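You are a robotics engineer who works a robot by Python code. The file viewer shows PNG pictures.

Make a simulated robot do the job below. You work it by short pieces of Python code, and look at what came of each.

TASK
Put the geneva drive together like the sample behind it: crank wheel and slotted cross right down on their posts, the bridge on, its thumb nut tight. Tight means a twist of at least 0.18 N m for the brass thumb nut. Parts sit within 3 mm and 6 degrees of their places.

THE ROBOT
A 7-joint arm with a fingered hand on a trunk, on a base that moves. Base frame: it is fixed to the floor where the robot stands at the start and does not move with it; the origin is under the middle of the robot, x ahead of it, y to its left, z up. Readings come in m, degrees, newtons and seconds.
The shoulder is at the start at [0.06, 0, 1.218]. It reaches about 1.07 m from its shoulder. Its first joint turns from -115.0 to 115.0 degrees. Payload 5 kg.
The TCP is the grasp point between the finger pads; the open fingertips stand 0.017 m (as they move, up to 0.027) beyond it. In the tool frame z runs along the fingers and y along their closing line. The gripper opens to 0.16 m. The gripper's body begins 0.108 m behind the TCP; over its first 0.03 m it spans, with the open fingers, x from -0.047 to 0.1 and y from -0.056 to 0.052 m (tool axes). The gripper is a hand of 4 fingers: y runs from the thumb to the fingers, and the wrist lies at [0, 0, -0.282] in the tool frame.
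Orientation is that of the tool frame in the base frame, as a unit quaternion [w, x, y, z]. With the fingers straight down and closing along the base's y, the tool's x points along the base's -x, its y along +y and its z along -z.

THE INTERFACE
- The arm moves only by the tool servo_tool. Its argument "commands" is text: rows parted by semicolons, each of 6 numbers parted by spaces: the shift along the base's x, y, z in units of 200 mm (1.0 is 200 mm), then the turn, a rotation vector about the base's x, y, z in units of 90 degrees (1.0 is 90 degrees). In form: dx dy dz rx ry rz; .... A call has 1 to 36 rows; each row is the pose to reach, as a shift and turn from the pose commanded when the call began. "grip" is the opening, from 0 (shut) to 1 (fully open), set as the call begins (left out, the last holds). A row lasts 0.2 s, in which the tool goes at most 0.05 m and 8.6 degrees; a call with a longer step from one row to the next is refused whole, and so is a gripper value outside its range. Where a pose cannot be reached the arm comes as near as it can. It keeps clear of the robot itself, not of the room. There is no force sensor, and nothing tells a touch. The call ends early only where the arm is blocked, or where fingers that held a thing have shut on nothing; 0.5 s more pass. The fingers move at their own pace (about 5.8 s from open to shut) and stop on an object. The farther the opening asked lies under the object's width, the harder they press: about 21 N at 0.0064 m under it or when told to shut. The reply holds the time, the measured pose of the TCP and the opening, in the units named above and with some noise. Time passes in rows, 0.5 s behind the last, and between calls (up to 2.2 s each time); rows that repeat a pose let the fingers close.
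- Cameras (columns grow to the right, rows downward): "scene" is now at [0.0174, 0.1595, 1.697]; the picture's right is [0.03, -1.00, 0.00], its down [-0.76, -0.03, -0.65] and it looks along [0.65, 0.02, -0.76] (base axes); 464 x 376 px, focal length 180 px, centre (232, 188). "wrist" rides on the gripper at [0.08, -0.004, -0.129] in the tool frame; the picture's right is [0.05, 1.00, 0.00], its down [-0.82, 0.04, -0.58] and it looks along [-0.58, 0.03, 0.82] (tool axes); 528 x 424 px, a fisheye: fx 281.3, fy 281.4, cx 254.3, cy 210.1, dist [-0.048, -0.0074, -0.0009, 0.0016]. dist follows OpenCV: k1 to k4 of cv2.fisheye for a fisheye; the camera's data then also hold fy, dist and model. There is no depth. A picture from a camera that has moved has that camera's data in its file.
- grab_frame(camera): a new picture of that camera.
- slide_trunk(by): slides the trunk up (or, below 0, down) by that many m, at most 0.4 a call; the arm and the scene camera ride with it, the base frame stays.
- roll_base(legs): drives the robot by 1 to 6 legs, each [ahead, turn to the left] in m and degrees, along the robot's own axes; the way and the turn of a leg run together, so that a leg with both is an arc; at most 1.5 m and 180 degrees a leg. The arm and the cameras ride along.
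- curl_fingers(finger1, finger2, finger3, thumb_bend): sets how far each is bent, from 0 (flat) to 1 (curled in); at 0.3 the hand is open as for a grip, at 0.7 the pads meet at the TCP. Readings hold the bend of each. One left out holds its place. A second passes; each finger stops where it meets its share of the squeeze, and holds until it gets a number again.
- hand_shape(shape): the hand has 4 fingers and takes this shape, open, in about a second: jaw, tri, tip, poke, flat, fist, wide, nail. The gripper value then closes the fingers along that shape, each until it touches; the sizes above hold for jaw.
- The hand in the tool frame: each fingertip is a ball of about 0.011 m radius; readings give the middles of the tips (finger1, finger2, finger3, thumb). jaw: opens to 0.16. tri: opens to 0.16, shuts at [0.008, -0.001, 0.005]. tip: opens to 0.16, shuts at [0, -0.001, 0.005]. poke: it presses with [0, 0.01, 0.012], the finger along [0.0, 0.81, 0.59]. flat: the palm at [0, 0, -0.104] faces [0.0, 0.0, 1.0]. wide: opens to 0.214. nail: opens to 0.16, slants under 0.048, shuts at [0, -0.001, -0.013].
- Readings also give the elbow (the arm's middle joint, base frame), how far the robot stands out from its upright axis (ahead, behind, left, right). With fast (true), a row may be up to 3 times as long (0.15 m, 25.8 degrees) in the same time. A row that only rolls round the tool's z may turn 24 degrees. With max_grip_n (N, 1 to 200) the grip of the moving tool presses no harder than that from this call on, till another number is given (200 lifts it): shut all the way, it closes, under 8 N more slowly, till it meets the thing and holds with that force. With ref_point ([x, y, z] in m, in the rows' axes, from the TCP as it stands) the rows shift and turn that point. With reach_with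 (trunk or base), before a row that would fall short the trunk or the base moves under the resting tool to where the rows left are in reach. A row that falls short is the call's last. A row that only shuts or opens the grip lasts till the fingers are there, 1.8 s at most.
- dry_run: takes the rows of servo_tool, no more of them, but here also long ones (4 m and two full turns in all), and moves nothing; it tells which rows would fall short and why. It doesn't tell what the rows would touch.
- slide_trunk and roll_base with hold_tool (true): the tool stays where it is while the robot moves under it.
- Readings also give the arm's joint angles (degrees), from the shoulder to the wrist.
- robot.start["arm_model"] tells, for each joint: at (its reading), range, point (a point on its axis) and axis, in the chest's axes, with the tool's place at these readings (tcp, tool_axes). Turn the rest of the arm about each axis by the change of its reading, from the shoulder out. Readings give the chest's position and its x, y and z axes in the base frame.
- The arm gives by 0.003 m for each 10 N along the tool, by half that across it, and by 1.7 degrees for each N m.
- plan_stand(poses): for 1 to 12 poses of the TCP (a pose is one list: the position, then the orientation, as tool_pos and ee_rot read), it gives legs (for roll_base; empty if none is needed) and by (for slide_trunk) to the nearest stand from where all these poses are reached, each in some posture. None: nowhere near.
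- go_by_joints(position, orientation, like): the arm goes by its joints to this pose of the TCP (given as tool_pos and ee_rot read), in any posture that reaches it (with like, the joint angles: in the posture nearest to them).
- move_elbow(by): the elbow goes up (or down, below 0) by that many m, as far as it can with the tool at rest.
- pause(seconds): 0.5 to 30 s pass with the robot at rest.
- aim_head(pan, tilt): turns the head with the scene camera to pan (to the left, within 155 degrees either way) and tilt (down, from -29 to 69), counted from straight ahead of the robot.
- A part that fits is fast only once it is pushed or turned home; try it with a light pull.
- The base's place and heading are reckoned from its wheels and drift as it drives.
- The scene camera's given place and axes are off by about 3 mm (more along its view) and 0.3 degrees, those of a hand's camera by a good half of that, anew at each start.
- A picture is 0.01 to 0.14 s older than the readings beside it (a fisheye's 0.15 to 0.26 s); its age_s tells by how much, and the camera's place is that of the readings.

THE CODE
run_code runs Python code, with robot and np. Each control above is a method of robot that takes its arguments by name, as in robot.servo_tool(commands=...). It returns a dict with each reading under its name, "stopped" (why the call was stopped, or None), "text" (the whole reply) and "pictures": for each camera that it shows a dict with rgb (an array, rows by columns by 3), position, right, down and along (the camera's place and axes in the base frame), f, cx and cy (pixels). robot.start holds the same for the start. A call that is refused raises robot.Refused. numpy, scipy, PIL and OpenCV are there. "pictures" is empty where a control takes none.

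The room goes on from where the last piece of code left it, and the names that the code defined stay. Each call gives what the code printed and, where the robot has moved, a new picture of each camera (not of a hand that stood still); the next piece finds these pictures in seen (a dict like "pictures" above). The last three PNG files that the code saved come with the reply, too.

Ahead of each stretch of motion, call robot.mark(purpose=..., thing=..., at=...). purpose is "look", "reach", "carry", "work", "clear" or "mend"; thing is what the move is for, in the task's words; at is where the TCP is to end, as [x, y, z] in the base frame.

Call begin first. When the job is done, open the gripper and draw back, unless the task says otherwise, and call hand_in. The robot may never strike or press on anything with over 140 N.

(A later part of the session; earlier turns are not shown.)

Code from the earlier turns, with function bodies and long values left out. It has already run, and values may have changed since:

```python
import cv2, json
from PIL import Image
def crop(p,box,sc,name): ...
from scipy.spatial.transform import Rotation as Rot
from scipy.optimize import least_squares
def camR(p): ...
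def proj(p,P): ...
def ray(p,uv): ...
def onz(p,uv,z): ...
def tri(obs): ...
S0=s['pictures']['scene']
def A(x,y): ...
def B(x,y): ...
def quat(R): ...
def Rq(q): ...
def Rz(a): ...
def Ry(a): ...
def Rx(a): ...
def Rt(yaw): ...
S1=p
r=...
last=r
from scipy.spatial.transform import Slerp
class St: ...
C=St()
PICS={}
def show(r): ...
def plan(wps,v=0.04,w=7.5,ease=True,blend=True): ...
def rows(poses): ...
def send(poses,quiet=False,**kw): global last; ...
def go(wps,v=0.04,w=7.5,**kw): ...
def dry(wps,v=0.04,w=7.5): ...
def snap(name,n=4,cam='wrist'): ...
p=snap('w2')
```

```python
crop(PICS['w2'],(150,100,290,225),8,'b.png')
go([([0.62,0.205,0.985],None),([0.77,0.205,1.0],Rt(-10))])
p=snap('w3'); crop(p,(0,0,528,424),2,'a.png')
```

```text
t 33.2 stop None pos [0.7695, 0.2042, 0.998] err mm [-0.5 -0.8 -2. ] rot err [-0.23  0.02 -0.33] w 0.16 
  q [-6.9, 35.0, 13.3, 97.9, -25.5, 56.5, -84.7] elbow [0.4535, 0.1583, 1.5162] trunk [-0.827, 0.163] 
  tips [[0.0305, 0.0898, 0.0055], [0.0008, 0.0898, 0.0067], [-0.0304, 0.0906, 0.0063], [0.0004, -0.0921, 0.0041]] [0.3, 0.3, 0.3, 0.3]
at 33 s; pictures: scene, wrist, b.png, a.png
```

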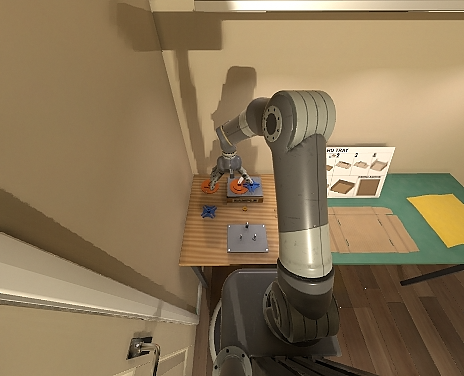

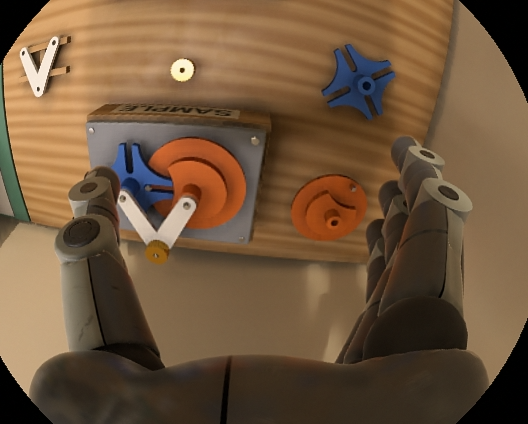

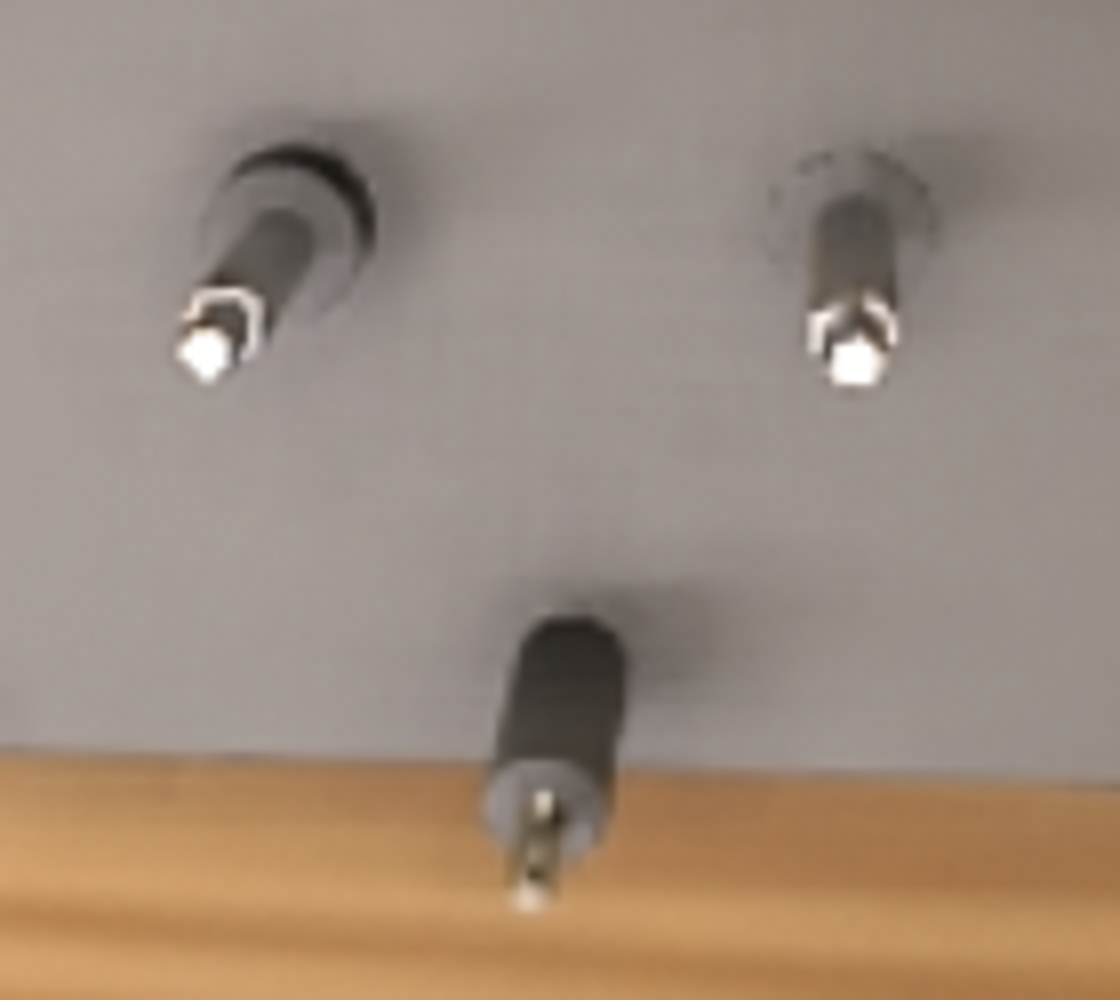

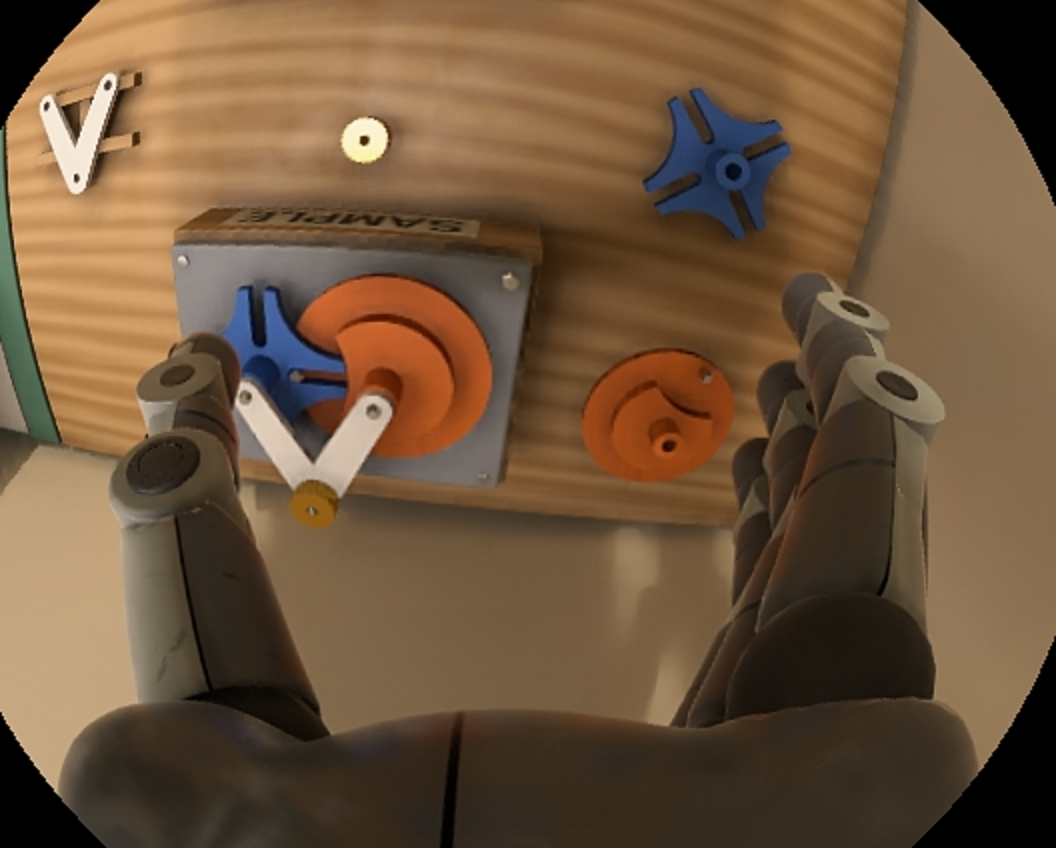

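```python
from PIL import ImageDraw
def gcrop(p,box,sc,name,pts=None,curves=None,step=10,gam=1.0):
    a=p['rgb']
    if gam!=1: a=(255*(a/255.)**gam).astype(np.uint8)
    im=Image.fromarray(a).crop(box); im=im.resize((im.width*sc,im.height*sc),Image.BICUBIC)
    d=ImageDraw.Draw(im); f=lambda u,v:((u-box[0]+.5)*sc,(v-box[1]+.5)*sc)
    for u in range(-(-box[0]//step)*step,box[2],step):
        x,_=f(u,0); d.line([x,0,x,8],fill='yellow'); d.text((x+2,8),str(u),fill='yellow')
    for v in range(-(-box[1]//step)*step,box[3],step):
        _,y=f(0,v); d.line([0,y,8,y],fill='yellow'); d.text((10,y-5),str(v),fill='yellow')
    for u,v in (pts if pts is not None else []):
        x,y=f(u,v); d.line([x-5,y,x+5,y],fill='lime'); d.line([x,y-5,x,y+5],fill='lime')
    for i,c in enumerate(curves or []):
        d.line([f(*q) for q in c],fill=['lime','cyan','magenta','yellow','red'][i%5])
    if name: im.save(name)
    return im
def ortho(p,c,z,half,res,name=None,ang=0,gam=1.0):
    # top view: picture up = +x (turned by ang), picture left = +y
    n=int(2*half/res); g=(np.arange(n)-(n-1)/2)*res
    J,I=np.meshgrid(g,g); L=np.c_[-I.ravel(),-J.ravel(),0*I.ravel()]@Rz(ang).T+[c[0],c[1],z]
    uv=proj(p,L).astype(np.float32)
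    a=p['rgb']
    if gam!=1: a=(255*(a/255.)**gam).astype(np.uint8)
    im=cv2.remap(a,uv[:,0].reshape(n,n),uv[:,1].reshape(n,n),cv2.INTER_CUBIC)
    if name: Image.fromarray(im).save(name)
    return im
def circ(c,r,R=np.eye(3),n=60):
    t=np.linspace(0,2*np.pi,n+1); return np.c_[r*np.cos(t),r*np.sin(t),0*t]@R.T+np.array(c)
gcrop(PICS['w3'],(80,110,280,280),6,'a.png')
gcrop(PICS['w3'],(280,165,380,250),10,'b.png')
gcrop(PICS['w2'],(145,235,385,365),6,'c.png')
```

```text
at 33 s; pictures: a.png, b.png, c.png
```

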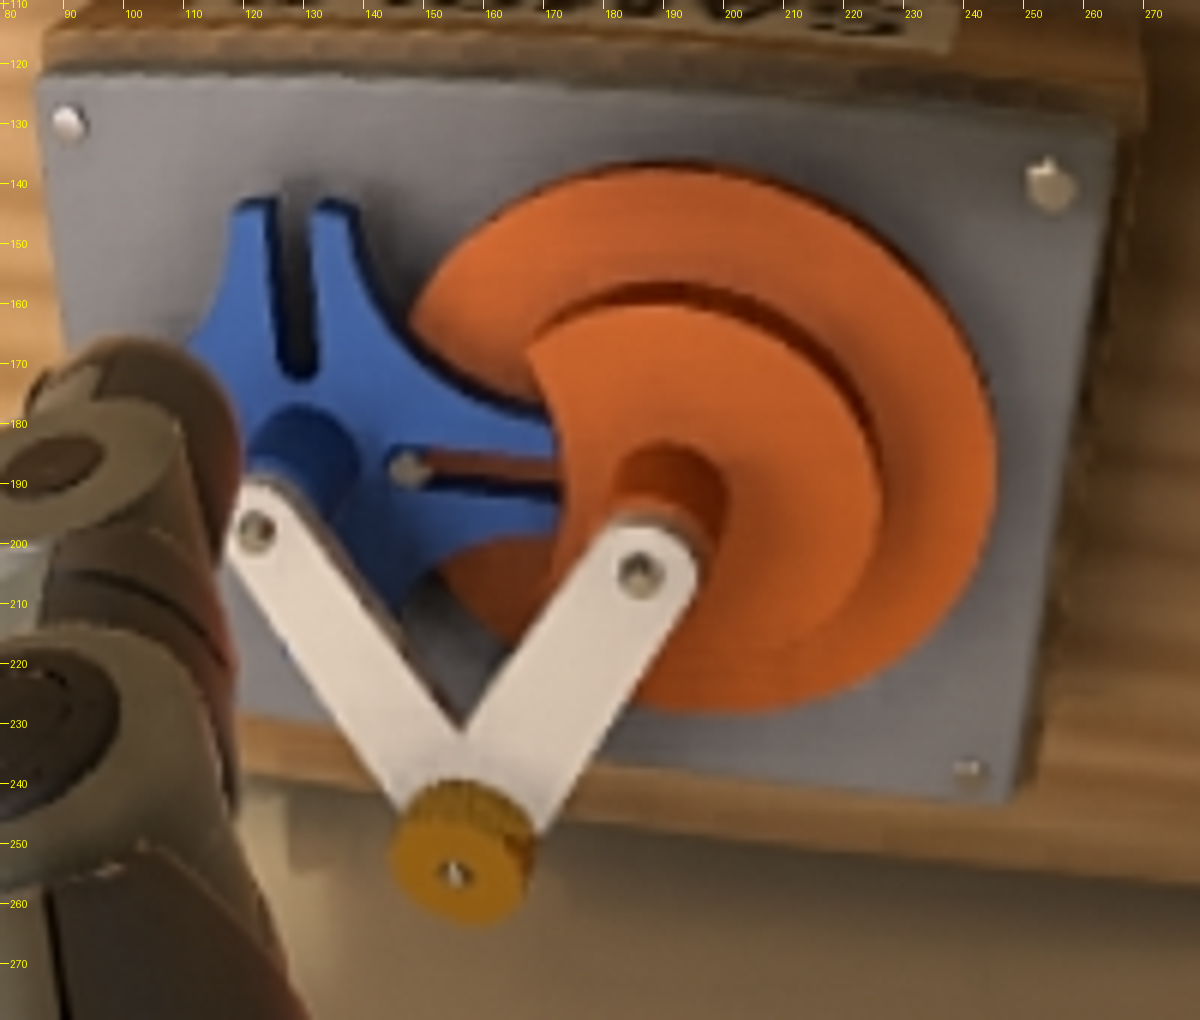

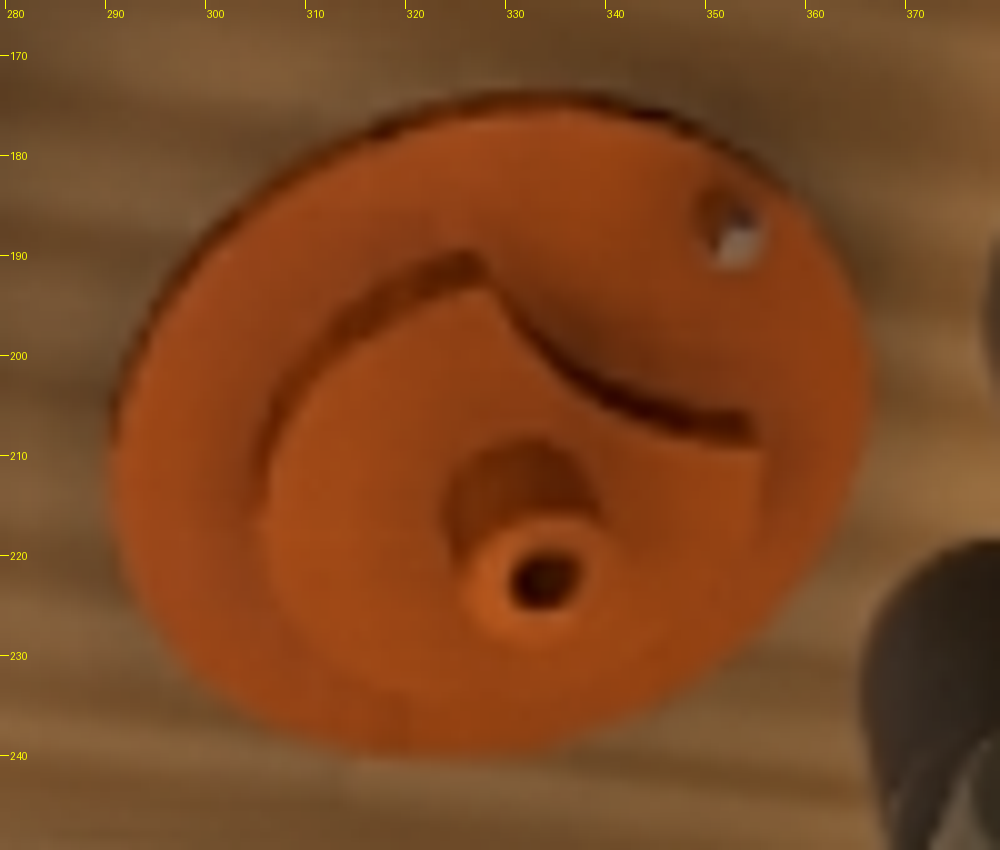

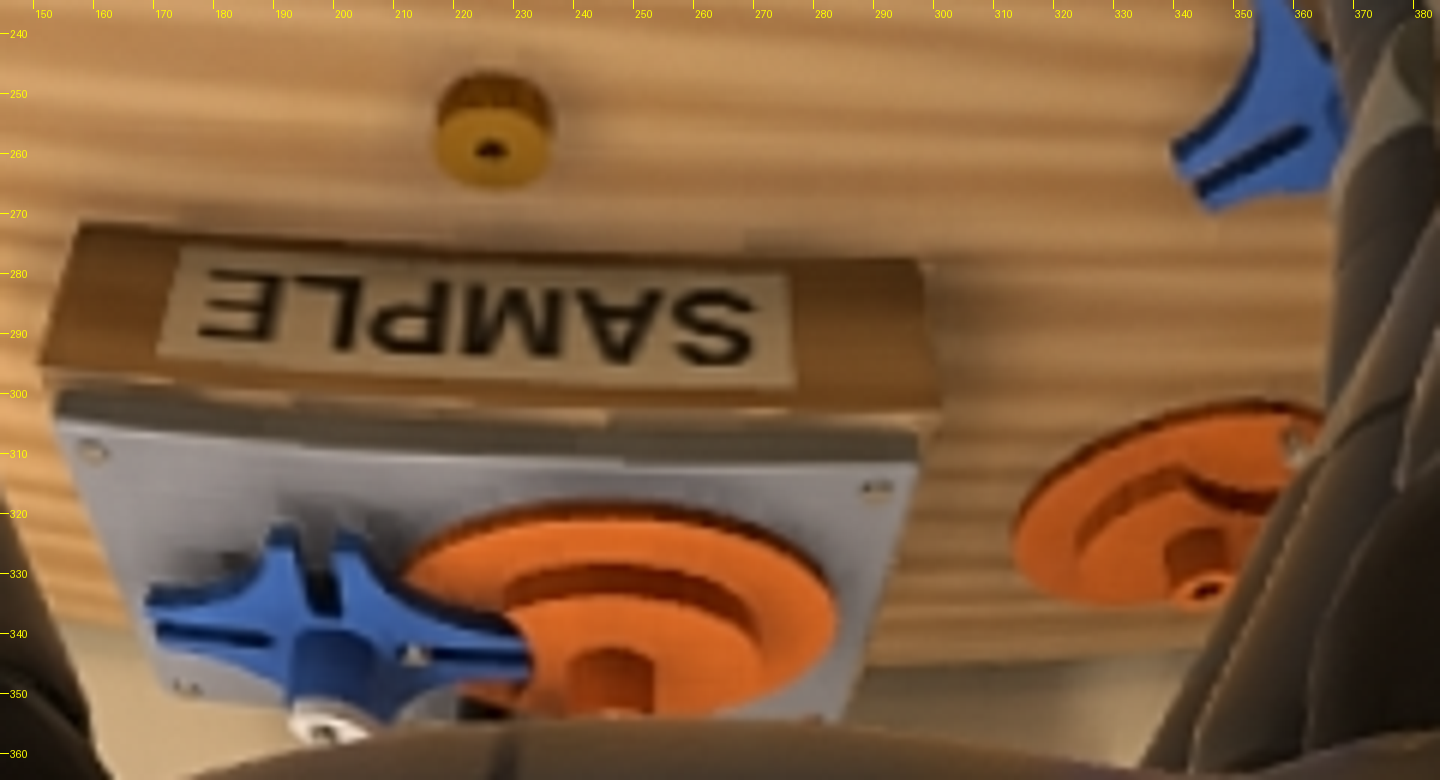

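```python
w1,w2,w3=PICS['w1'],PICS['w2'],PICS['w3']
def mount(p):
    l=p['last']; R=Rq(l['ee_rot'])
    print('cmd',p['cR'].T@(p['position']-p['cp'])*1e3,Rot.from_matrix(p['cR'].T@camR(p)).as_euler('zyx',degrees=True),' meas',R.T@(p['position']-l['tool_pos'])*1e3,Rot.from_matrix(R.T@camR(p)).as_euler('zyx',degrees=True))
for p in (w1,w2,w3): mount(p)
F={'nut':[(w2,(226.3,259.3)),(w3,(181.7,69.7))],
's_scrR':[(w2,(159.7,309.5)),(w3,(90.8,130.2))],
's_scrL':[(w2,(290.5,316.5)),(w3,(254.5,140.8))],
'hub':[(w2,(345.8,332.6)),(w3,(333.9,222.4))],
'pin':[(w2,(360.8,310.8)),(w3,(353,188.8))],
'horn1':[(w2,(342,316)),(w3,(328,193.3))],
's_pin':[(w2,(213.8,344.2)),(w3,(147.5,187.6))],
's_postC':[(w2,(198.7,356.6)),(w3,(122,198))],
's_tip':[(w2,(189.3,324.2)),(w3,(118.3,145))],
}
X={}
for k,o in F.items(): X[k],e=tri(o); print(k,X[k],e)
gcrop(w1,(85,105,255,325),5,'a.png')
gcrop(w2,(115,50,345,225),5,'b.png')
```

```text
cmd [  80.8116   -4.1892 -128.4296] [ 86.5538 -35.273   -2.0802]  meas [  80.8116   -4.1892 -128.4296] [ 86.5538 -35.273   -2.0802]
cmd [  80.0559   -5.3006 -127.    ] [ 86.489  -35.0732  -2.2356]  meas [  80.7545   -3.8736 -128.2131] [ 86.4085 -35.2144  -2.0696]
cmd [  80.6484   -2.7462 -126.1   ] [ 86.7961 -35.2396  -1.5997]  meas [  80.2368   -2.8395 -128.1186] [ 86.3973 -35.2092  -2.058 ]
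nut [0.7098 0.1297 0.8115] [array([ 0.61, -0.16]), array([-0.74,  0.12])]
s_scrR [0.7437 0.0233 0.8622] [array([ 0.33, -0.15]), array([-0.43,  0.13])]
s_scrL [0.7908 0.2016 0.8629] [array([ 0.5 , -0.08]), array([-0.7 ,  0.07])]
hub [0.9284 0.2924 0.8341] [array([ 0.2, -0. ]), array([-0.27, -0.  ])]
pin [0.8887 0.322  0.8169] [array([0.25, 0.  ]), array([-0.33, -0.01])]
horn1 [0.8918 0.2868 0.8172] [array([ 0.2 , -0.01]), array([-0.27,  0.  ])]
s_pin [0.8183 0.0823 0.8811] [array([ 0.51, -0.2 ]), array([-0.74,  0.19])]
s_postC [0.8131 0.062  0.905 ] [array([ 0.36, -0.16]), array([-0.53,  0.16])]
s_tip [0.7656 0.0624 0.8754] [array([-0.01,  0.  ]), array([ 0.01, -0.  ])]
at 33 s; pictures: a.png, b.png
```

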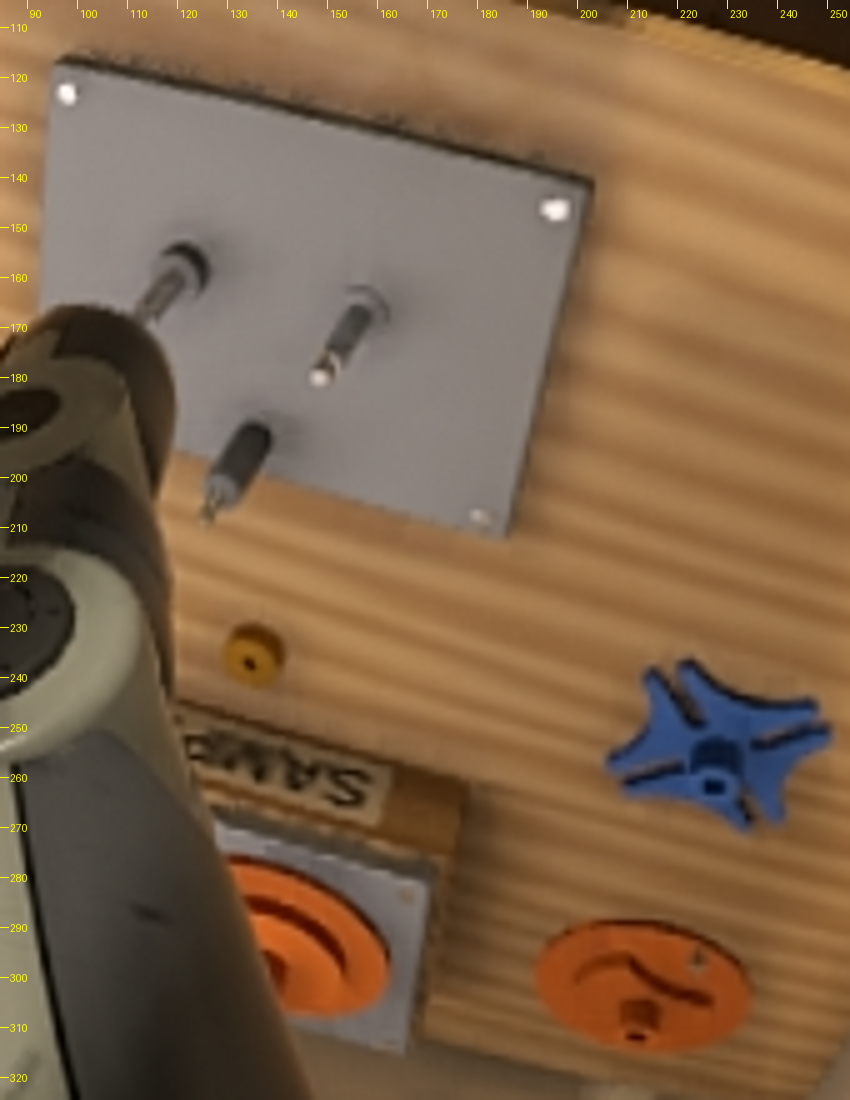

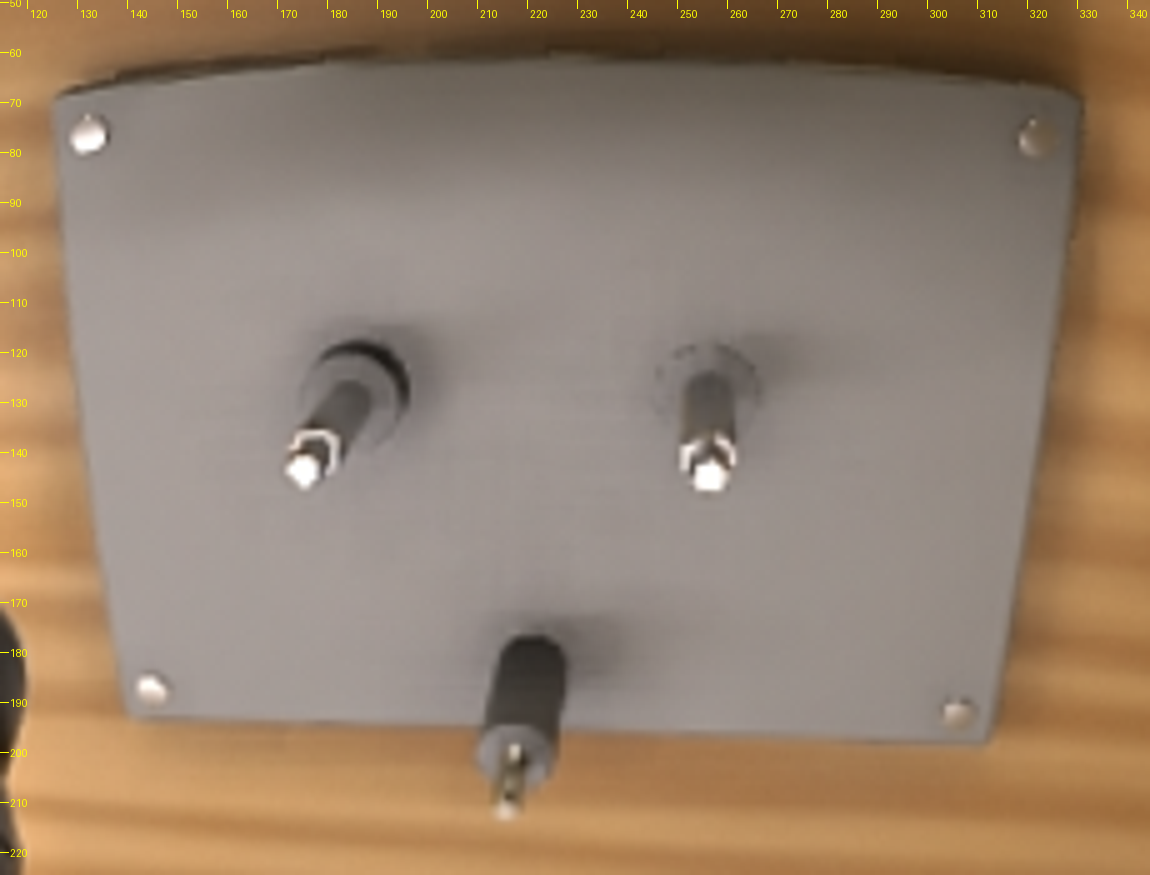

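```python
OBS={}
def ob(pic,**kw):
    for k,v in kw.items(): OBS.setdefault(k,{})[pic]=np.array(v,float)
for k,o in F.items():
    if k=='s_tip': continue
    ob('w2',**{k:o[0][1]}); ob('w3',**{k:o[1][1]})
ob('w1',scrNR=(97.9,123.2),scrNL=(195.5,146.4),scrFL=(180.8,207.9),postW=(148.3,179.9),stud=(125.6,207.9),nut=(134.4,237.2),xhub=(227.4,261.7),hub=(211.8,311.8),s_scrL=(165.6,283.5))
ob('w2',scrNR=(132.2,76.5),scrNL=(321.8,77.0),scrFR=(144.7,187.3),scrFL=(306.2,192.0),postW=(256.4,144.7),postC=(175.0,143.5),stud=(215.6,211.4))
ob('w3',xhub=(366.3,85.4))
def corr(p,m,d=None):
    R=camR(p); q=dict(p)
    t=m[:3]+(0 if d is None else d[:3]); a=m[3:6]+(0 if d is None else d[3:6])
    q['position']=p['position']+R@t*1e-3
    R2=R@Rot.from_rotvec(a,degrees=True).as_matrix()
    q['right'],q['down'],q['along']=R2.T
    return q
CAM={}
def bundle(sp=.3,sr=.04,verbose=True):
    global M,X
    keys=[k for k in OBS if len(OBS[k])>=2]; pics=sorted({p for k in keys for p in OBS[k]})
    x0=np.r_[np.zeros(6+6*len(pics)),np.concatenate([tri([(PICS[p],uv) for p,uv in OBS[k].items()])[0]*1e3 for k in keys])]
    n0=6+6*len(pics)
    idx={p:[i for i,k in enumerate(keys) if p in OBS[k]] for p in pics}
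    uvs={p:np.array([OBS[keys[i]][p] for i in idx[p]]) for p in pics}
    def res(x,rep=False):
        m=x[:6]; D=x[6:n0].reshape(-1,6); P=x[n0:].reshape(-1,3)*1e-3
        out=[m[:2]/1.5,m[2:3]/2.5,m[3:]/.25,(D[:,:3]/sp).ravel(),(D[:,3:]/sr).ravel()]
        for j,p in enumerate(pics):
            e=proj(corr(PICS[p],m,D[j]),P[idx[p]])-uvs[p]; out.append(e.ravel()/.25)
            if rep: print(p,'d',np.round(D[j],2),'rms %.2f'%np.sqrt((e**2).mean()),{keys[i]:tuple(np.round(q,1)) for i,q in zip(idx[p],e) if np.abs(q).max()>.5})
        return np.concatenate(out)
    so=least_squares(res,x0,loss='soft_l1',f_scale=2); x=so.x
    sd=np.sqrt(np.diag(np.linalg.inv(so.jac.T@so.jac)))
    M=x[:6]; print('mount',M,'+-',sd[:6])
    if verbose: res(x,True)
    for p in PICS: CAM[p]=corr(PICS[p],M,x[6+6*pics.index(p):12+6*pics.index(p)] if p in pics else None)
    for i,k in enumerate(keys):
        X[k]=x[n0+3*i:n0+3*i+3]*1e-3
        if verbose: print(k,X[k],np.round(sd[n0+3*i:n0+3*i+3],1))
bundle()
TU=Rz(-15)[:,0];TV=Rz(-15)[:,1]
def tuv(P): return np.array([P@TU,P@TV,P[2]])
for uv in [(260,255),(360,262),(15,218)]: print('back',tuv(onz(CAM['w3'],uv,.802)))
for uv in [(453,10),(440,90)]: print('left',tuv(onz(CAM['w3'],uv,.802)))
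print('hub',tuv(X['hub']))
sc=seen['scene']
for uv in [(190,163),(152,10)]:
    d=tuv(ray(sc,uv));o=tuv(sc['position']); print([o+d*(v-o[1])/d[1] for v in(.63,.65)])
for uv in [(200,105),(186,5)]:
    d=tuv(ray(S0,uv));o=tuv(S0['position']); print([o+d*(v-o[1])/d[1] for v in(.63,.65)])
gcrop(sc,(140,60,320,280),5,'a.png')
gcrop(w3,(315,35,405,130),10,'b.png')
```

```text
mount [-0.5153 -0.3514 -0.6211  0.1453  0.0283 -0.1993] +- [1.4027 1.4521 2.3997 0.108  0.1214 0.1175]
w1 d [-0.05  0.02  0.05  0.   -0.01 -0.01] rms 0.12 {}
w2 d [ 0.08 -0.13 -0.05  0.01  0.01  0.  ] rms 0.08 {}
w3 d [-0.05  0.09 -0.   -0.01  0.   -0.  ] rms 0.05 {}
nut [0.7088 0.1293 0.811 ] [1.8 1.6 2.4]
s_scrR [0.7432 0.0229 0.8619] [1.8 1.7 2.4]
s_scrL [0.7899 0.2016 0.862 ] [1.8 1.6 2.5]
hub [0.9281 0.2932 0.8322] [2.2 1.8 2.7]
pin [0.888  0.3228 0.815 ] [2.1 1.8 2.8]
horn1 [0.8913 0.2874 0.8153] [2.1 1.8 2.8]
s_pin [0.8178 0.0822 0.8803] [1.9 1.7 2.5]
s_postC [0.8127 0.062  0.9045] [1.9 1.7 2.5]
scrNR [0.4546 0.0974 0.811 ] [1.7 1.7 3.1]
scrNL [0.5008 0.277  0.8102] [1.8 1.6 2.7]
scrFL [0.6242 0.2442 0.8133] [2.2 1.6 3. ]
postW [0.5421 0.2043 0.8551] [2.  1.5 2.9]
stud [0.5981 0.1529 0.8597] [2.7 1.8 3.7]
xhub [0.7459 0.3333 0.8246] [1.9 1.7 2.6]
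back [0.9226 0.437  0.802 ]
back [0.9208 0.6145 0.802 ]
back [ 0.9278 -0.0837  0.802 ]
left [0.4752 0.6348 0.802 ]
left [0.6056 0.6369 0.802 ]
hub [0.8206 0.5234 0.8322]
[array([0.8586, 0.63  , 0.9603]), array([0.9209, 0.65  , 0.8999])]
[array([0.8668, 0.63  , 1.5951]), array([0.9297, 0.65  , 1.587 ])]
[array([0.9001, 0.63  , 1.2243]), array([0.9393, 0.65  , 1.2043])]
[array([0.896, 0.63 , 1.624]), array([0.9351, 0.65  , 1.6209])]
at 33 s; pictures: a.png, b.png
```

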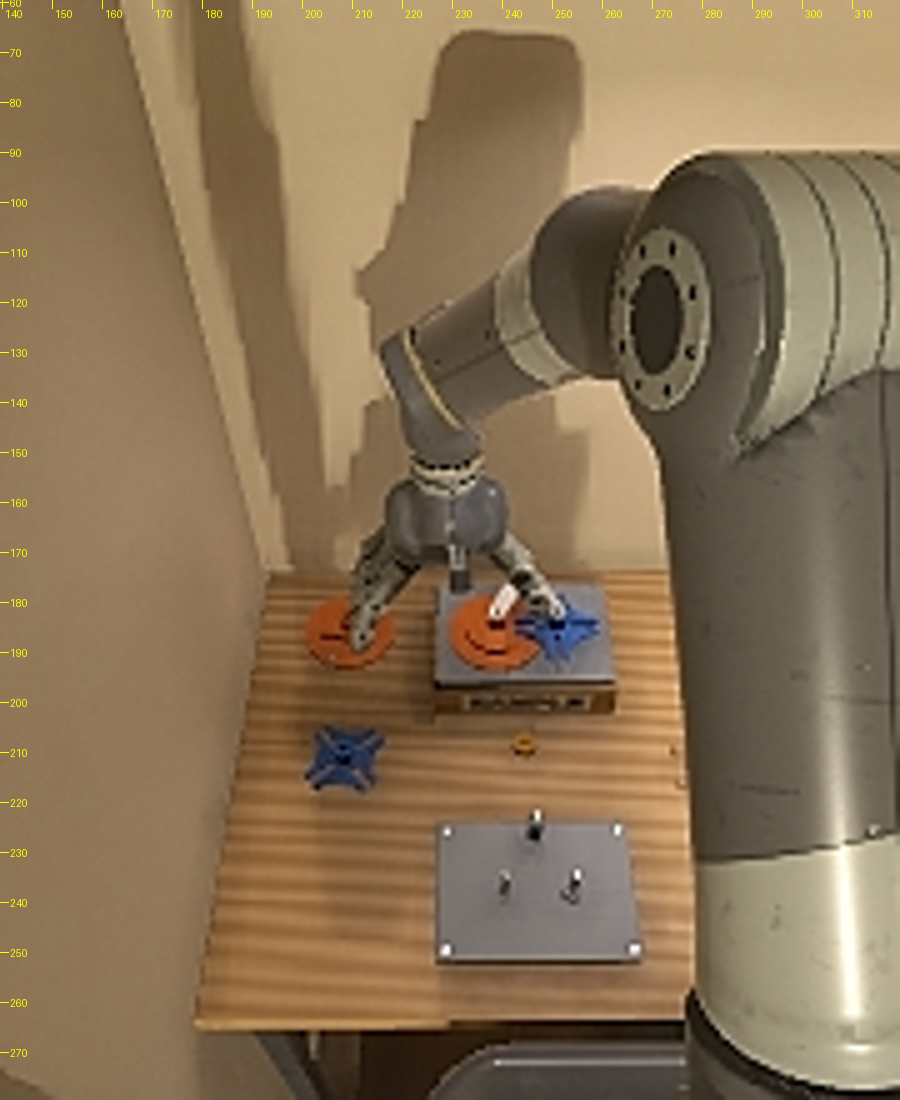

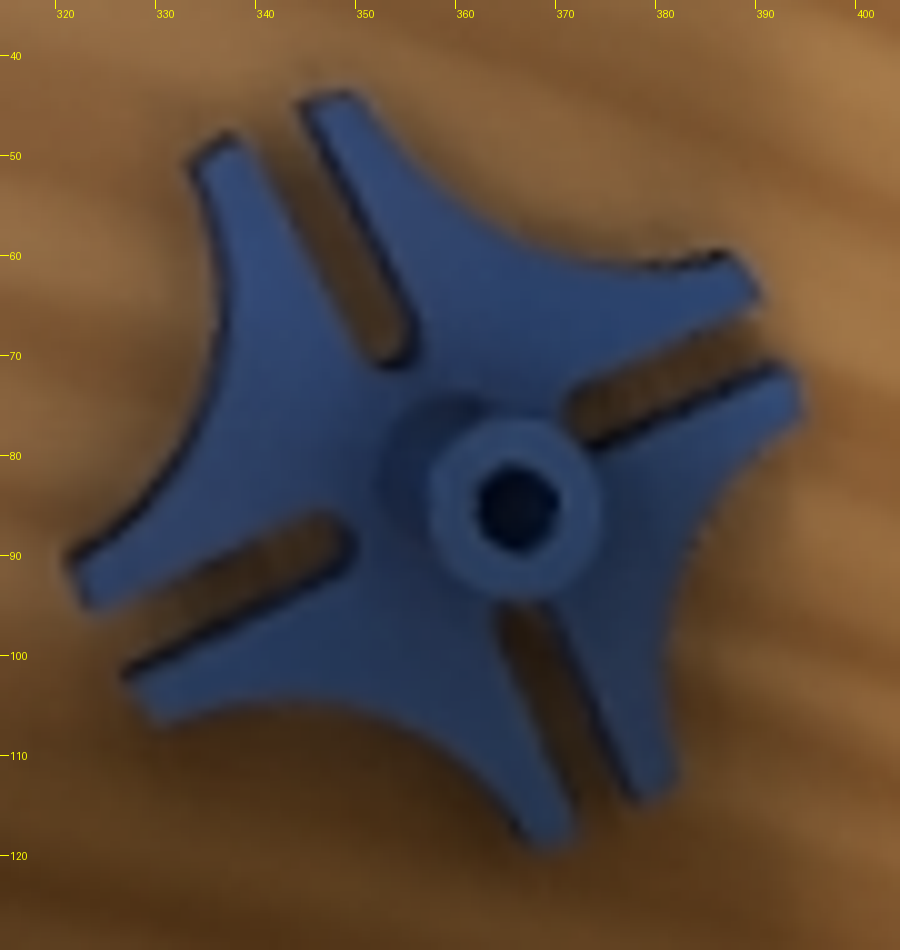

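```python
W=[([0.865,0.275,0.97],Rt(-33)),([0.927,0.293,0.895],Rt(-47))]
dry(W,v=.014)
robot.mark(purpose='reach',thing='crank wheel',at=[0.928,0.293,0.84])
go(W,v=.014,grip=0.05/0.16)
p=snap('w4'); crop(p,(0,0,528,424),2,'a.png'); mount(p)
```

```text
every row is in reach
fingertips at the last pose, as now bent (base frame): [[0.972, 0.376, 0.888], [0.992, 0.354, 0.888], [1.013, 0.332, 0.888], [0.859, 0.23, 0.89]]
t 36.9 stop None pos [0.9271, 0.2934, 0.8929] err mm [ 0.1  0.4 -2.1] rot err [-0.11  0.05 -0.18] w 0.0515 
  q [-21.7, 66.8, 4.1, 52.6, -24.3, 71.5, -52.1] elbow [0.5709, 0.2305, 1.3325] trunk [-0.827, 0.163] 
  tips [[0.03, 0.0353, 0.0061], [0.0001, 0.0352, 0.0053], [-0.0296, 0.0352, 0.0057], [0.0004, -0.038, 0.0039]] [0.58, 0.58, 0.58, 0.57]
cmd [  81.4625   -3.34   -127.    ] [ 86.575  -35.2475  -1.8107]  meas [  81.1228   -4.1779 -129.1576] [ 86.3566 -35.1958  -2.0417]
at 37 s; pictures: scene, wrist, a.png
```

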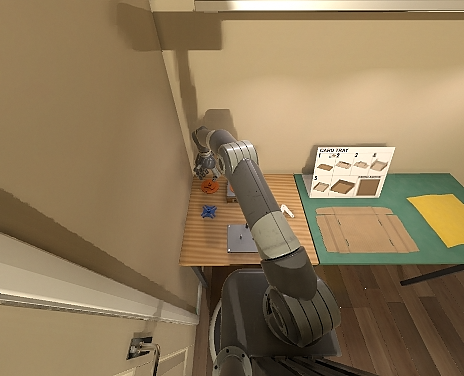

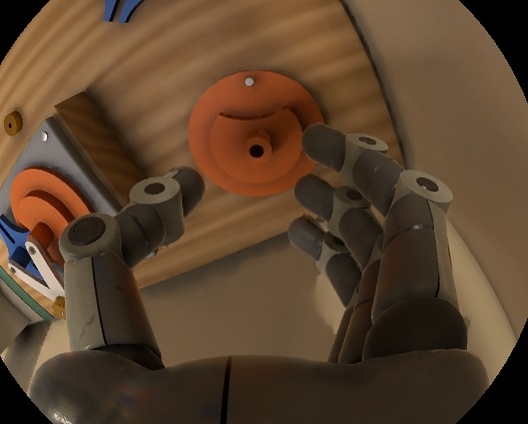

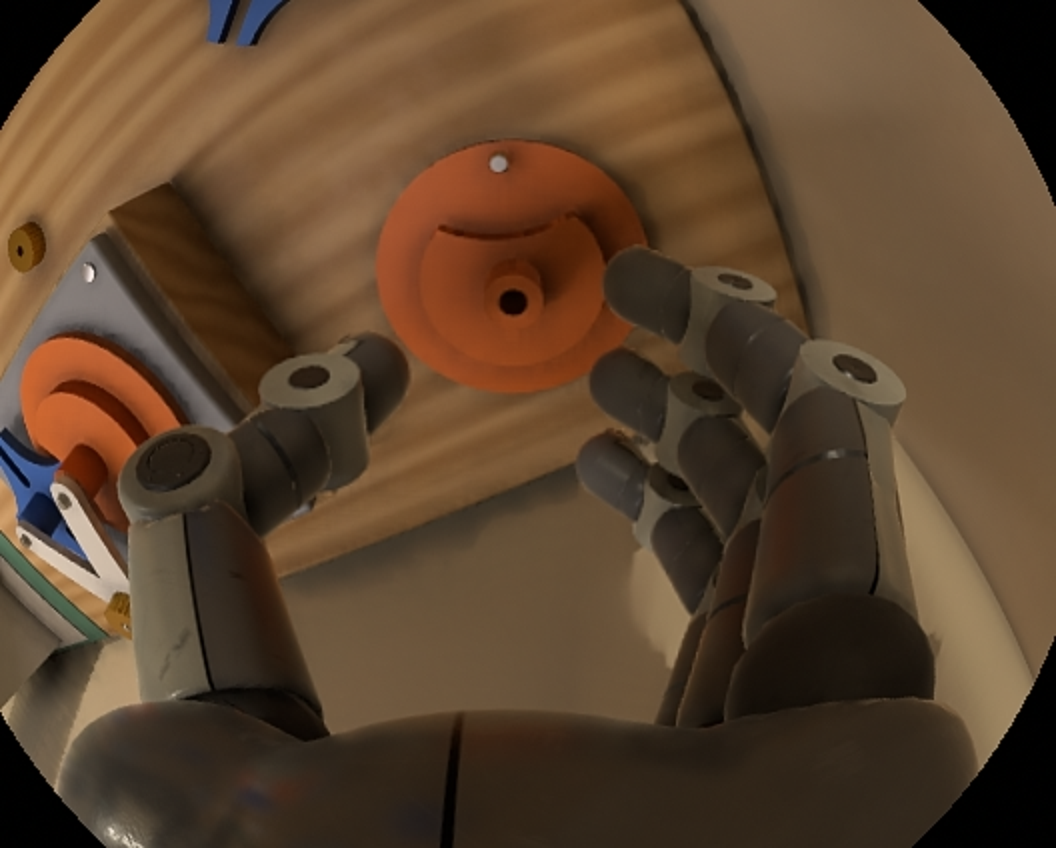

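```python
w4=PICS['w4']; c4=corr(w4,M)
ks=['hub','pin','horn1','nut','s_scrL','s_postC']
for k in ks: print(k,proj(c4,X[k]))
gcrop(c4,(180,60,335,205),8,'a.png',pts=[proj(c4,X[k])[0] for k in ks],gam=.7)
gcrop(c4,(0,85,110,330),5,'b.png',pts=[proj(c4,X[k])[0] for k in ks],gam=.7)
```

```text
hub [[256.1898 153.2863]]
pin [[247.2412  83.8555]]
horn1 [[217.1725 118.3704]]
nut [[  9.9391 127.8349]]
s_scrL [[ 43.9256 139.1245]]
s_postC [[ 13.1385 271.8617]]
at 37 s; pictures: a.png, b.png
```

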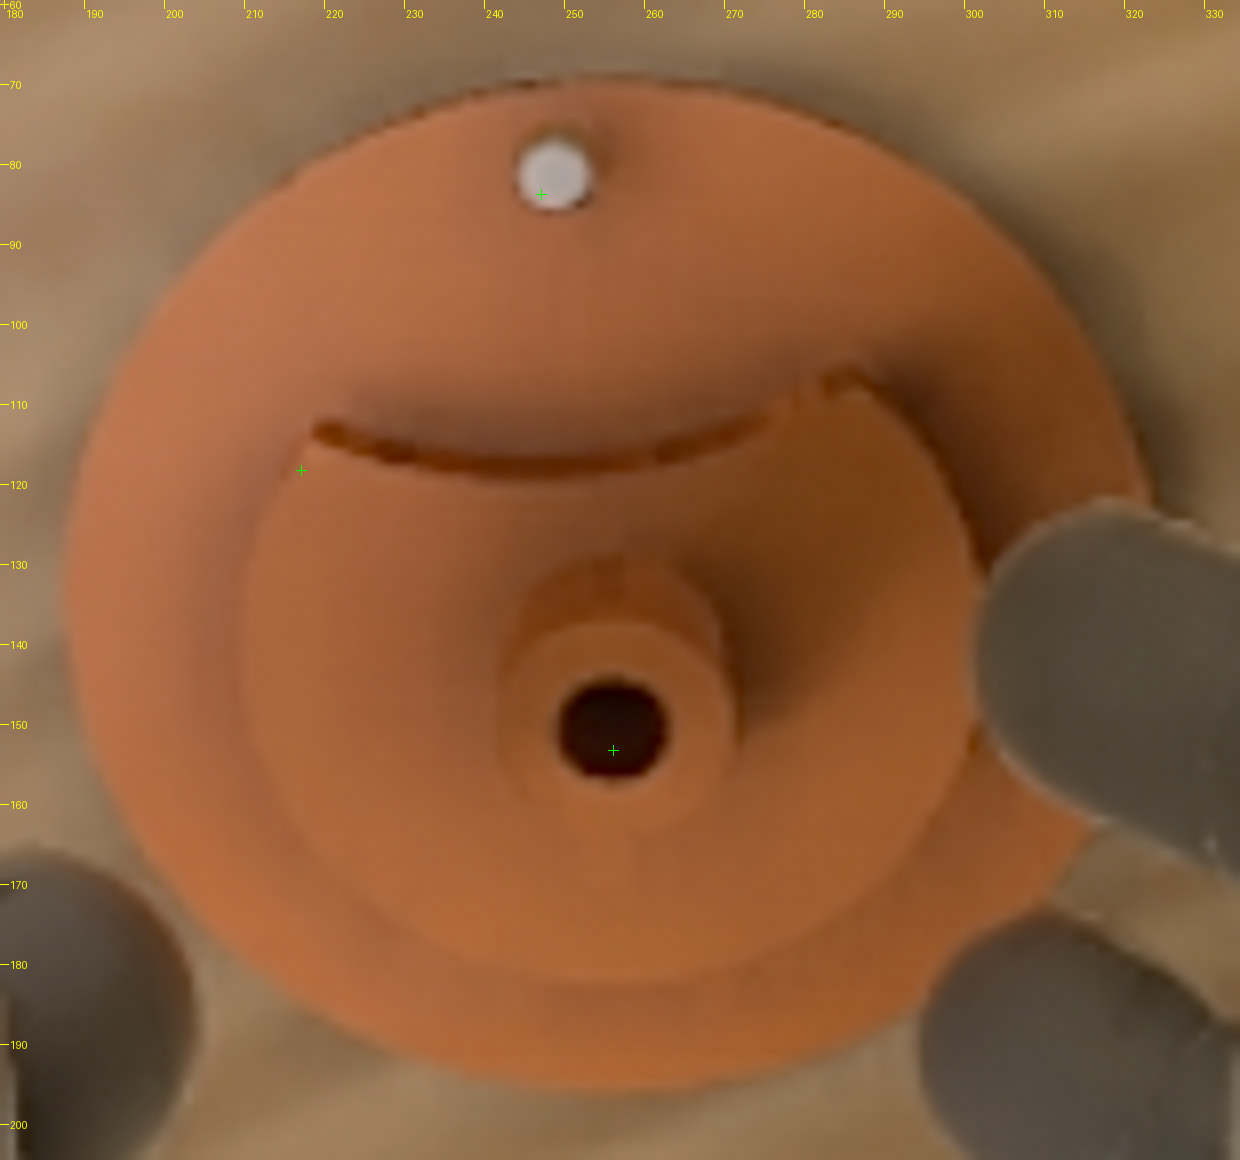

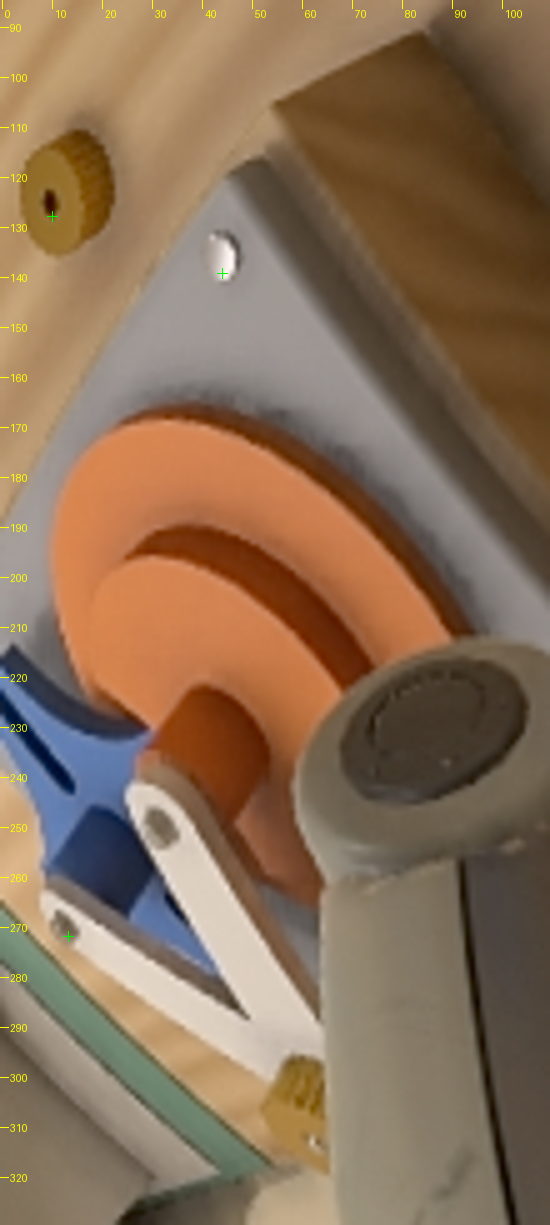

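```python
def blob(p,uv,r,dark=True,ch=None,frac=.5):
    a=p['rgb'].astype(float); g=a.mean(2) if ch is None else a@np.array(ch)
    u,v=uv; k=8
    for it in range(3):
        gx=np.arange(-r*k,r*k+1)/k; U,V=np.meshgrid(gx,gx)
        z=cv2.remap(g.astype(np.float32),(U+u).astype(np.float32),(V+v).astype(np.float32),cv2.INTER_CUBIC)
        if dark: z=-z
        rr=np.hypot(U,V); hi=np.percentile(z[rr<r*.4],80); lo=np.median(z[(rr>r*.85)&(rr<r)])
        m=(z>lo+(hi-lo)*frac)&(rr<r); u+=U[m].mean(); v+=V[m].mean()
    return np.array([u,v])
print(blob(w4,(256,150.5),10),w4['position'],w4['along'])
q=seen['wrist'];print(blob(q,(256,150.5),10),q['position'],q['along'],q['age_s'])
for i in range(4):
    q=robot.grab_frame(camera='wrist')['pictures']['wrist'];print(blob(q,(256,150.5),10),q['position'],q['along'],q['age_s'])
```

```text
[256.1458 150.602 ] [0.869  0.3503 1.022 ] [ 0.4125 -0.4045 -0.8163]
[256.1136 150.6088] [0.869  0.3503 1.022 ] [ 0.4125 -0.4045 -0.8163] 0.21
[256.1282 150.592 ] [0.869  0.3503 1.022 ] [ 0.4125 -0.4045 -0.8163] 0.21
[256.1374 150.6122] [0.869  0.3503 1.022 ] [ 0.4125 -0.4045 -0.8163] 0.21
[256.1483 150.5991] [0.869  0.3503 1.022 ] [ 0.4125 -0.4045 -0.8163] 0.21
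[256.1403 150.6189] [0.869  0.3503 1.022 ] [ 0.4125 -0.4045 -0.8163] 0.21
at 37 s; pictures: none, as the robot has not moved
```

```python
last=robot.pause(seconds=0.5); show(last)
q=snap('w4b');print(blob(q,(256,150.5),10),q['position'],q['along'],q['age_s']); mount(q)
```

```text
t 37.4 stop None pos [0.9267, 0.2934, 0.893] err mm [-0.3  0.4 -2. ] rot err [-0.15 -0.06 -0.18] w 0.0515 
  q [-21.7, 66.7, 4.1, 52.9, -24.2, 71.3, -52.0] elbow [0.5709, 0.2305, 1.3325] trunk [-0.827, 0.163] 
  tips [[0.03, 0.0353, 0.0061], [0.0001, 0.0352, 0.0053], [-0.0296, 0.0352, 0.0057], [0.0004, -0.038, 0.0039]] [0.58, 0.58, 0.58, 0.57]
[254.7117 151.3737] [0.8685 0.3501 1.0221] [ 0.4136 -0.4038 -0.8161] 0.219
cmd [  81.6572   -3.8421 -127.1   ] [ 86.5322 -35.264   -1.9038]  meas [  80.807    -4.2839 -129.309 ] [ 86.3186 -35.1069  -2.0863]
at 37 s; pictures: scene, wrist
```

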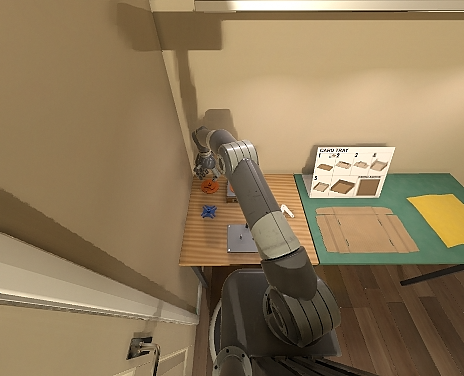

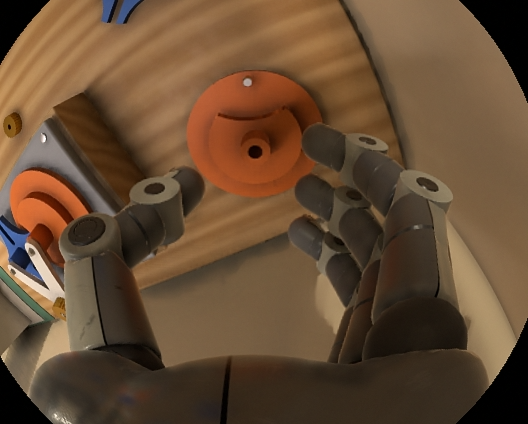

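```python
w4b=PICS['w4b']
ob('w4b',hub=blob(w4b,(255,151),10),pin=blob(w4b,(247.5,82),7,dark=False,ch=[0,0,1]),nut=blob(w4b,(8.5,125.5),4),s_scrL=blob(w4b,(42.5,137),7,dark=False),s_postC=blob(w4b,(12,270.5),4),s_postW=blob(w4b,(31.5,251),5.5))
ob('w3',s_postW=blob(w3,(186,205.3),6))
print({k:v['w4b'] for k,v in OBS.items() if 'w4b' in v})
PRI={'w2':(1.5,.15),'w3':(1.5,.15)}
def bundle(sp=.3,sr=.05,verbose=True,only=None,use=None):
    global M,X
    O={k:{p:uv for p,uv in o.items() if use is None or p in use} for k,o in OBS.items()}
    keys=[k for k in O if len(O[k])>=2]; pics=sorted({p for k in keys for p in O[k]})
    x0=np.r_[np.zeros(6+6*len(pics)),np.concatenate([tri([(PICS[p],uv) for p,uv in O[k].items()])[0]*1e3 for k in keys])]
    n0=6+6*len(pics)
    idx={p:[i for i,k in enumerate(keys) if p in O[k]] for p in pics}
    uvs={p:np.array([O[keys[i]][p] for i in idx[p]]) for p in pics}
    pr=np.array([np.repeat(PRI.get(p,(sp,sr)),3) for p in pics])
    def res(x,rep=False):
        m=x[:6]; D=x[6:n0].reshape(-1,6); P=x[n0:].reshape(-1,3)*1e-3
        out=[m[:2]/1.5,m[2:3]/2.5,m[3:]/.25,(D/pr).ravel()]
        for j,p in enumerate(pics):
            e=proj(corr(PICS[p],m,D[j]),P[idx[p]])-uvs[p]; out.append(e.ravel()/.25)
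            if rep: print(p,'d',np.round(D[j],2),'rms %.2f'%np.sqrt((e**2).mean()),{keys[i]:np.round(q,1).tolist() for i,q in zip(idx[p],e) if np.abs(q).max()>.5})
        return np.concatenate(out)
    so=least_squares(res,x0,loss='soft_l1',f_scale=2); x=so.x
    sd=np.sqrt(np.diag(np.linalg.inv(so.jac.T@so.jac)))
    M=x[:6]; print('mount',M,'+-',sd[:6])
    if verbose: res(x,True)
    for p in PICS: CAM[p]=corr(PICS[p],M,x[6+6*pics.index(p):12+6*pics.index(p)] if p in pics else None)
    for i,k in enumerate(keys):
        X[k]=x[n0+3*i:n0+3*i+3]*1e-3
        if verbose and (only is None or k in only): print(k,X[k],np.round(sd[n0+3*i:n0+3*i+3],1))
bundle()
# given mount of the camera in the tool frame
def givenmount():
    T=[];Rr=[]
    for p in PICS.values():
        l=p['last']; R=Rq(l['ee_rot']); T.append(R.T@(p['position']-l['tool_pos'])); Rr.append(R.T@camR(p))
    return np.mean(T,0),Rot.from_matrix(np.array(Rr)).mean().as_matrix(),np.std(T,0)
mT,mR,sdT=givenmount(); print(mT,sdT,mR.T)
def toolcam(p,m=None):
    q=dict(p); q['position']=mT.copy(); q['right'],q['down'],q['along']=mR.T
    return corr(q,M if m is None else m)
def toolpose(p):
    R=camR(p)@mR.T; return p['position']-R@mT,R
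def ball(q,c,r=.011):
    d=np.array(c)-q['position']; D=np.linalg.norm(d); d/=D
    a=np.cross(d,[0,1,0.]);a/=np.linalg.norm(a); R=np.c_[a,np.cross(d,a),d]
    return proj(q,circ(np.array(c)-d*r*r/D,r*np.sqrt(1-r*r/D/D),R))
q=toolcam(w4b)
gcrop(q,(130,105,400,275),5,'a.png',curves=[ball(q,c) for c in last['fingertips']],gam=.6)
q=toolcam(w3)
gcrop(q,(50,115,480,275),3,'b.png',curves=[ball(q,c) for c in w3['last']['fingertips']],gam=.6)
```

```text
{'nut': array([  8.9071, 126.5711]), 's_scrL': array([ 43.3916, 138.4162]), 'hub': array([254.704 , 151.3676]), 'pin': array([247.029 ,  81.9548]), 's_postC': array([ 12.5164, 271.5218]), 's_postW': array([ 29.9573, 252.1605])}
mount [ 0.1525 -0.2532 -0.4752  0.0346  0.1745  0.0245] +- [1.3515 1.4063 2.2778 0.1136 0.1431 0.1828]
w1 d [-0.03  0.01  0.02 -0.   -0.01 -0.  ] rms 0.10 {}
w2 d [ 0.95 -1.1  -0.61  0.02  0.02  0.06] rms 0.07 {}
w3 d [-0.22  0.29 -0.66  0.12  0.06 -0.02] rms 0.12 {}
w4b d [ 0.01  0.01  0.02 -0.01  0.01 -0.  ] rms 0.11 {}
nut [0.7087 0.1316 0.8111] [1.3 1.2 2.4]
s_scrR [0.7432 0.0244 0.8612] [1.2 1.2 2.5]
s_scrL [0.7903 0.2033 0.8622] [1.3 1.3 2.2]
hub [0.9268 0.2946 0.8346] [1.4 1.5 2.5]
pin [0.8879 0.3245 0.8167] [1.5 1.6 2.4]
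horn1 [0.8912 0.2892 0.8168] [1.7 1.6 2.6]
s_pin [0.8179 0.0838 0.8802] [1.3 1.2 2.5]
s_postC [0.8126 0.0634 0.9043] [1.2 1.1 2.3]
scrNR [0.4544 0.1011 0.812 ] [1.6 2.1 3.6]
scrNL [0.5009 0.2796 0.8116] [1.7 1.6 2.9]
scrFL [0.6238 0.2466 0.8146] [2.1 1.5 3. ]
postW [0.5417 0.2069 0.8562] [1.8 1.5 3. ]
stud [0.5974 0.1555 0.8605] [2.4 1.7 3.7]
xhub [0.7462 0.3352 0.8258] [1.6 1.6 2.4]
s_postW [0.8296 0.1316 0.9057] [1.2 1.2 2.3]
[ 0.0807 -0.0039 -0.1286] [0.0003 0.0005 0.0005] [[ 0.0512  0.9987  0.0001]
 [-0.8155  0.0419 -0.5772]
 [-0.5764  0.0295  0.8166]]
at 37 s; pictures: a.png, b.png
```

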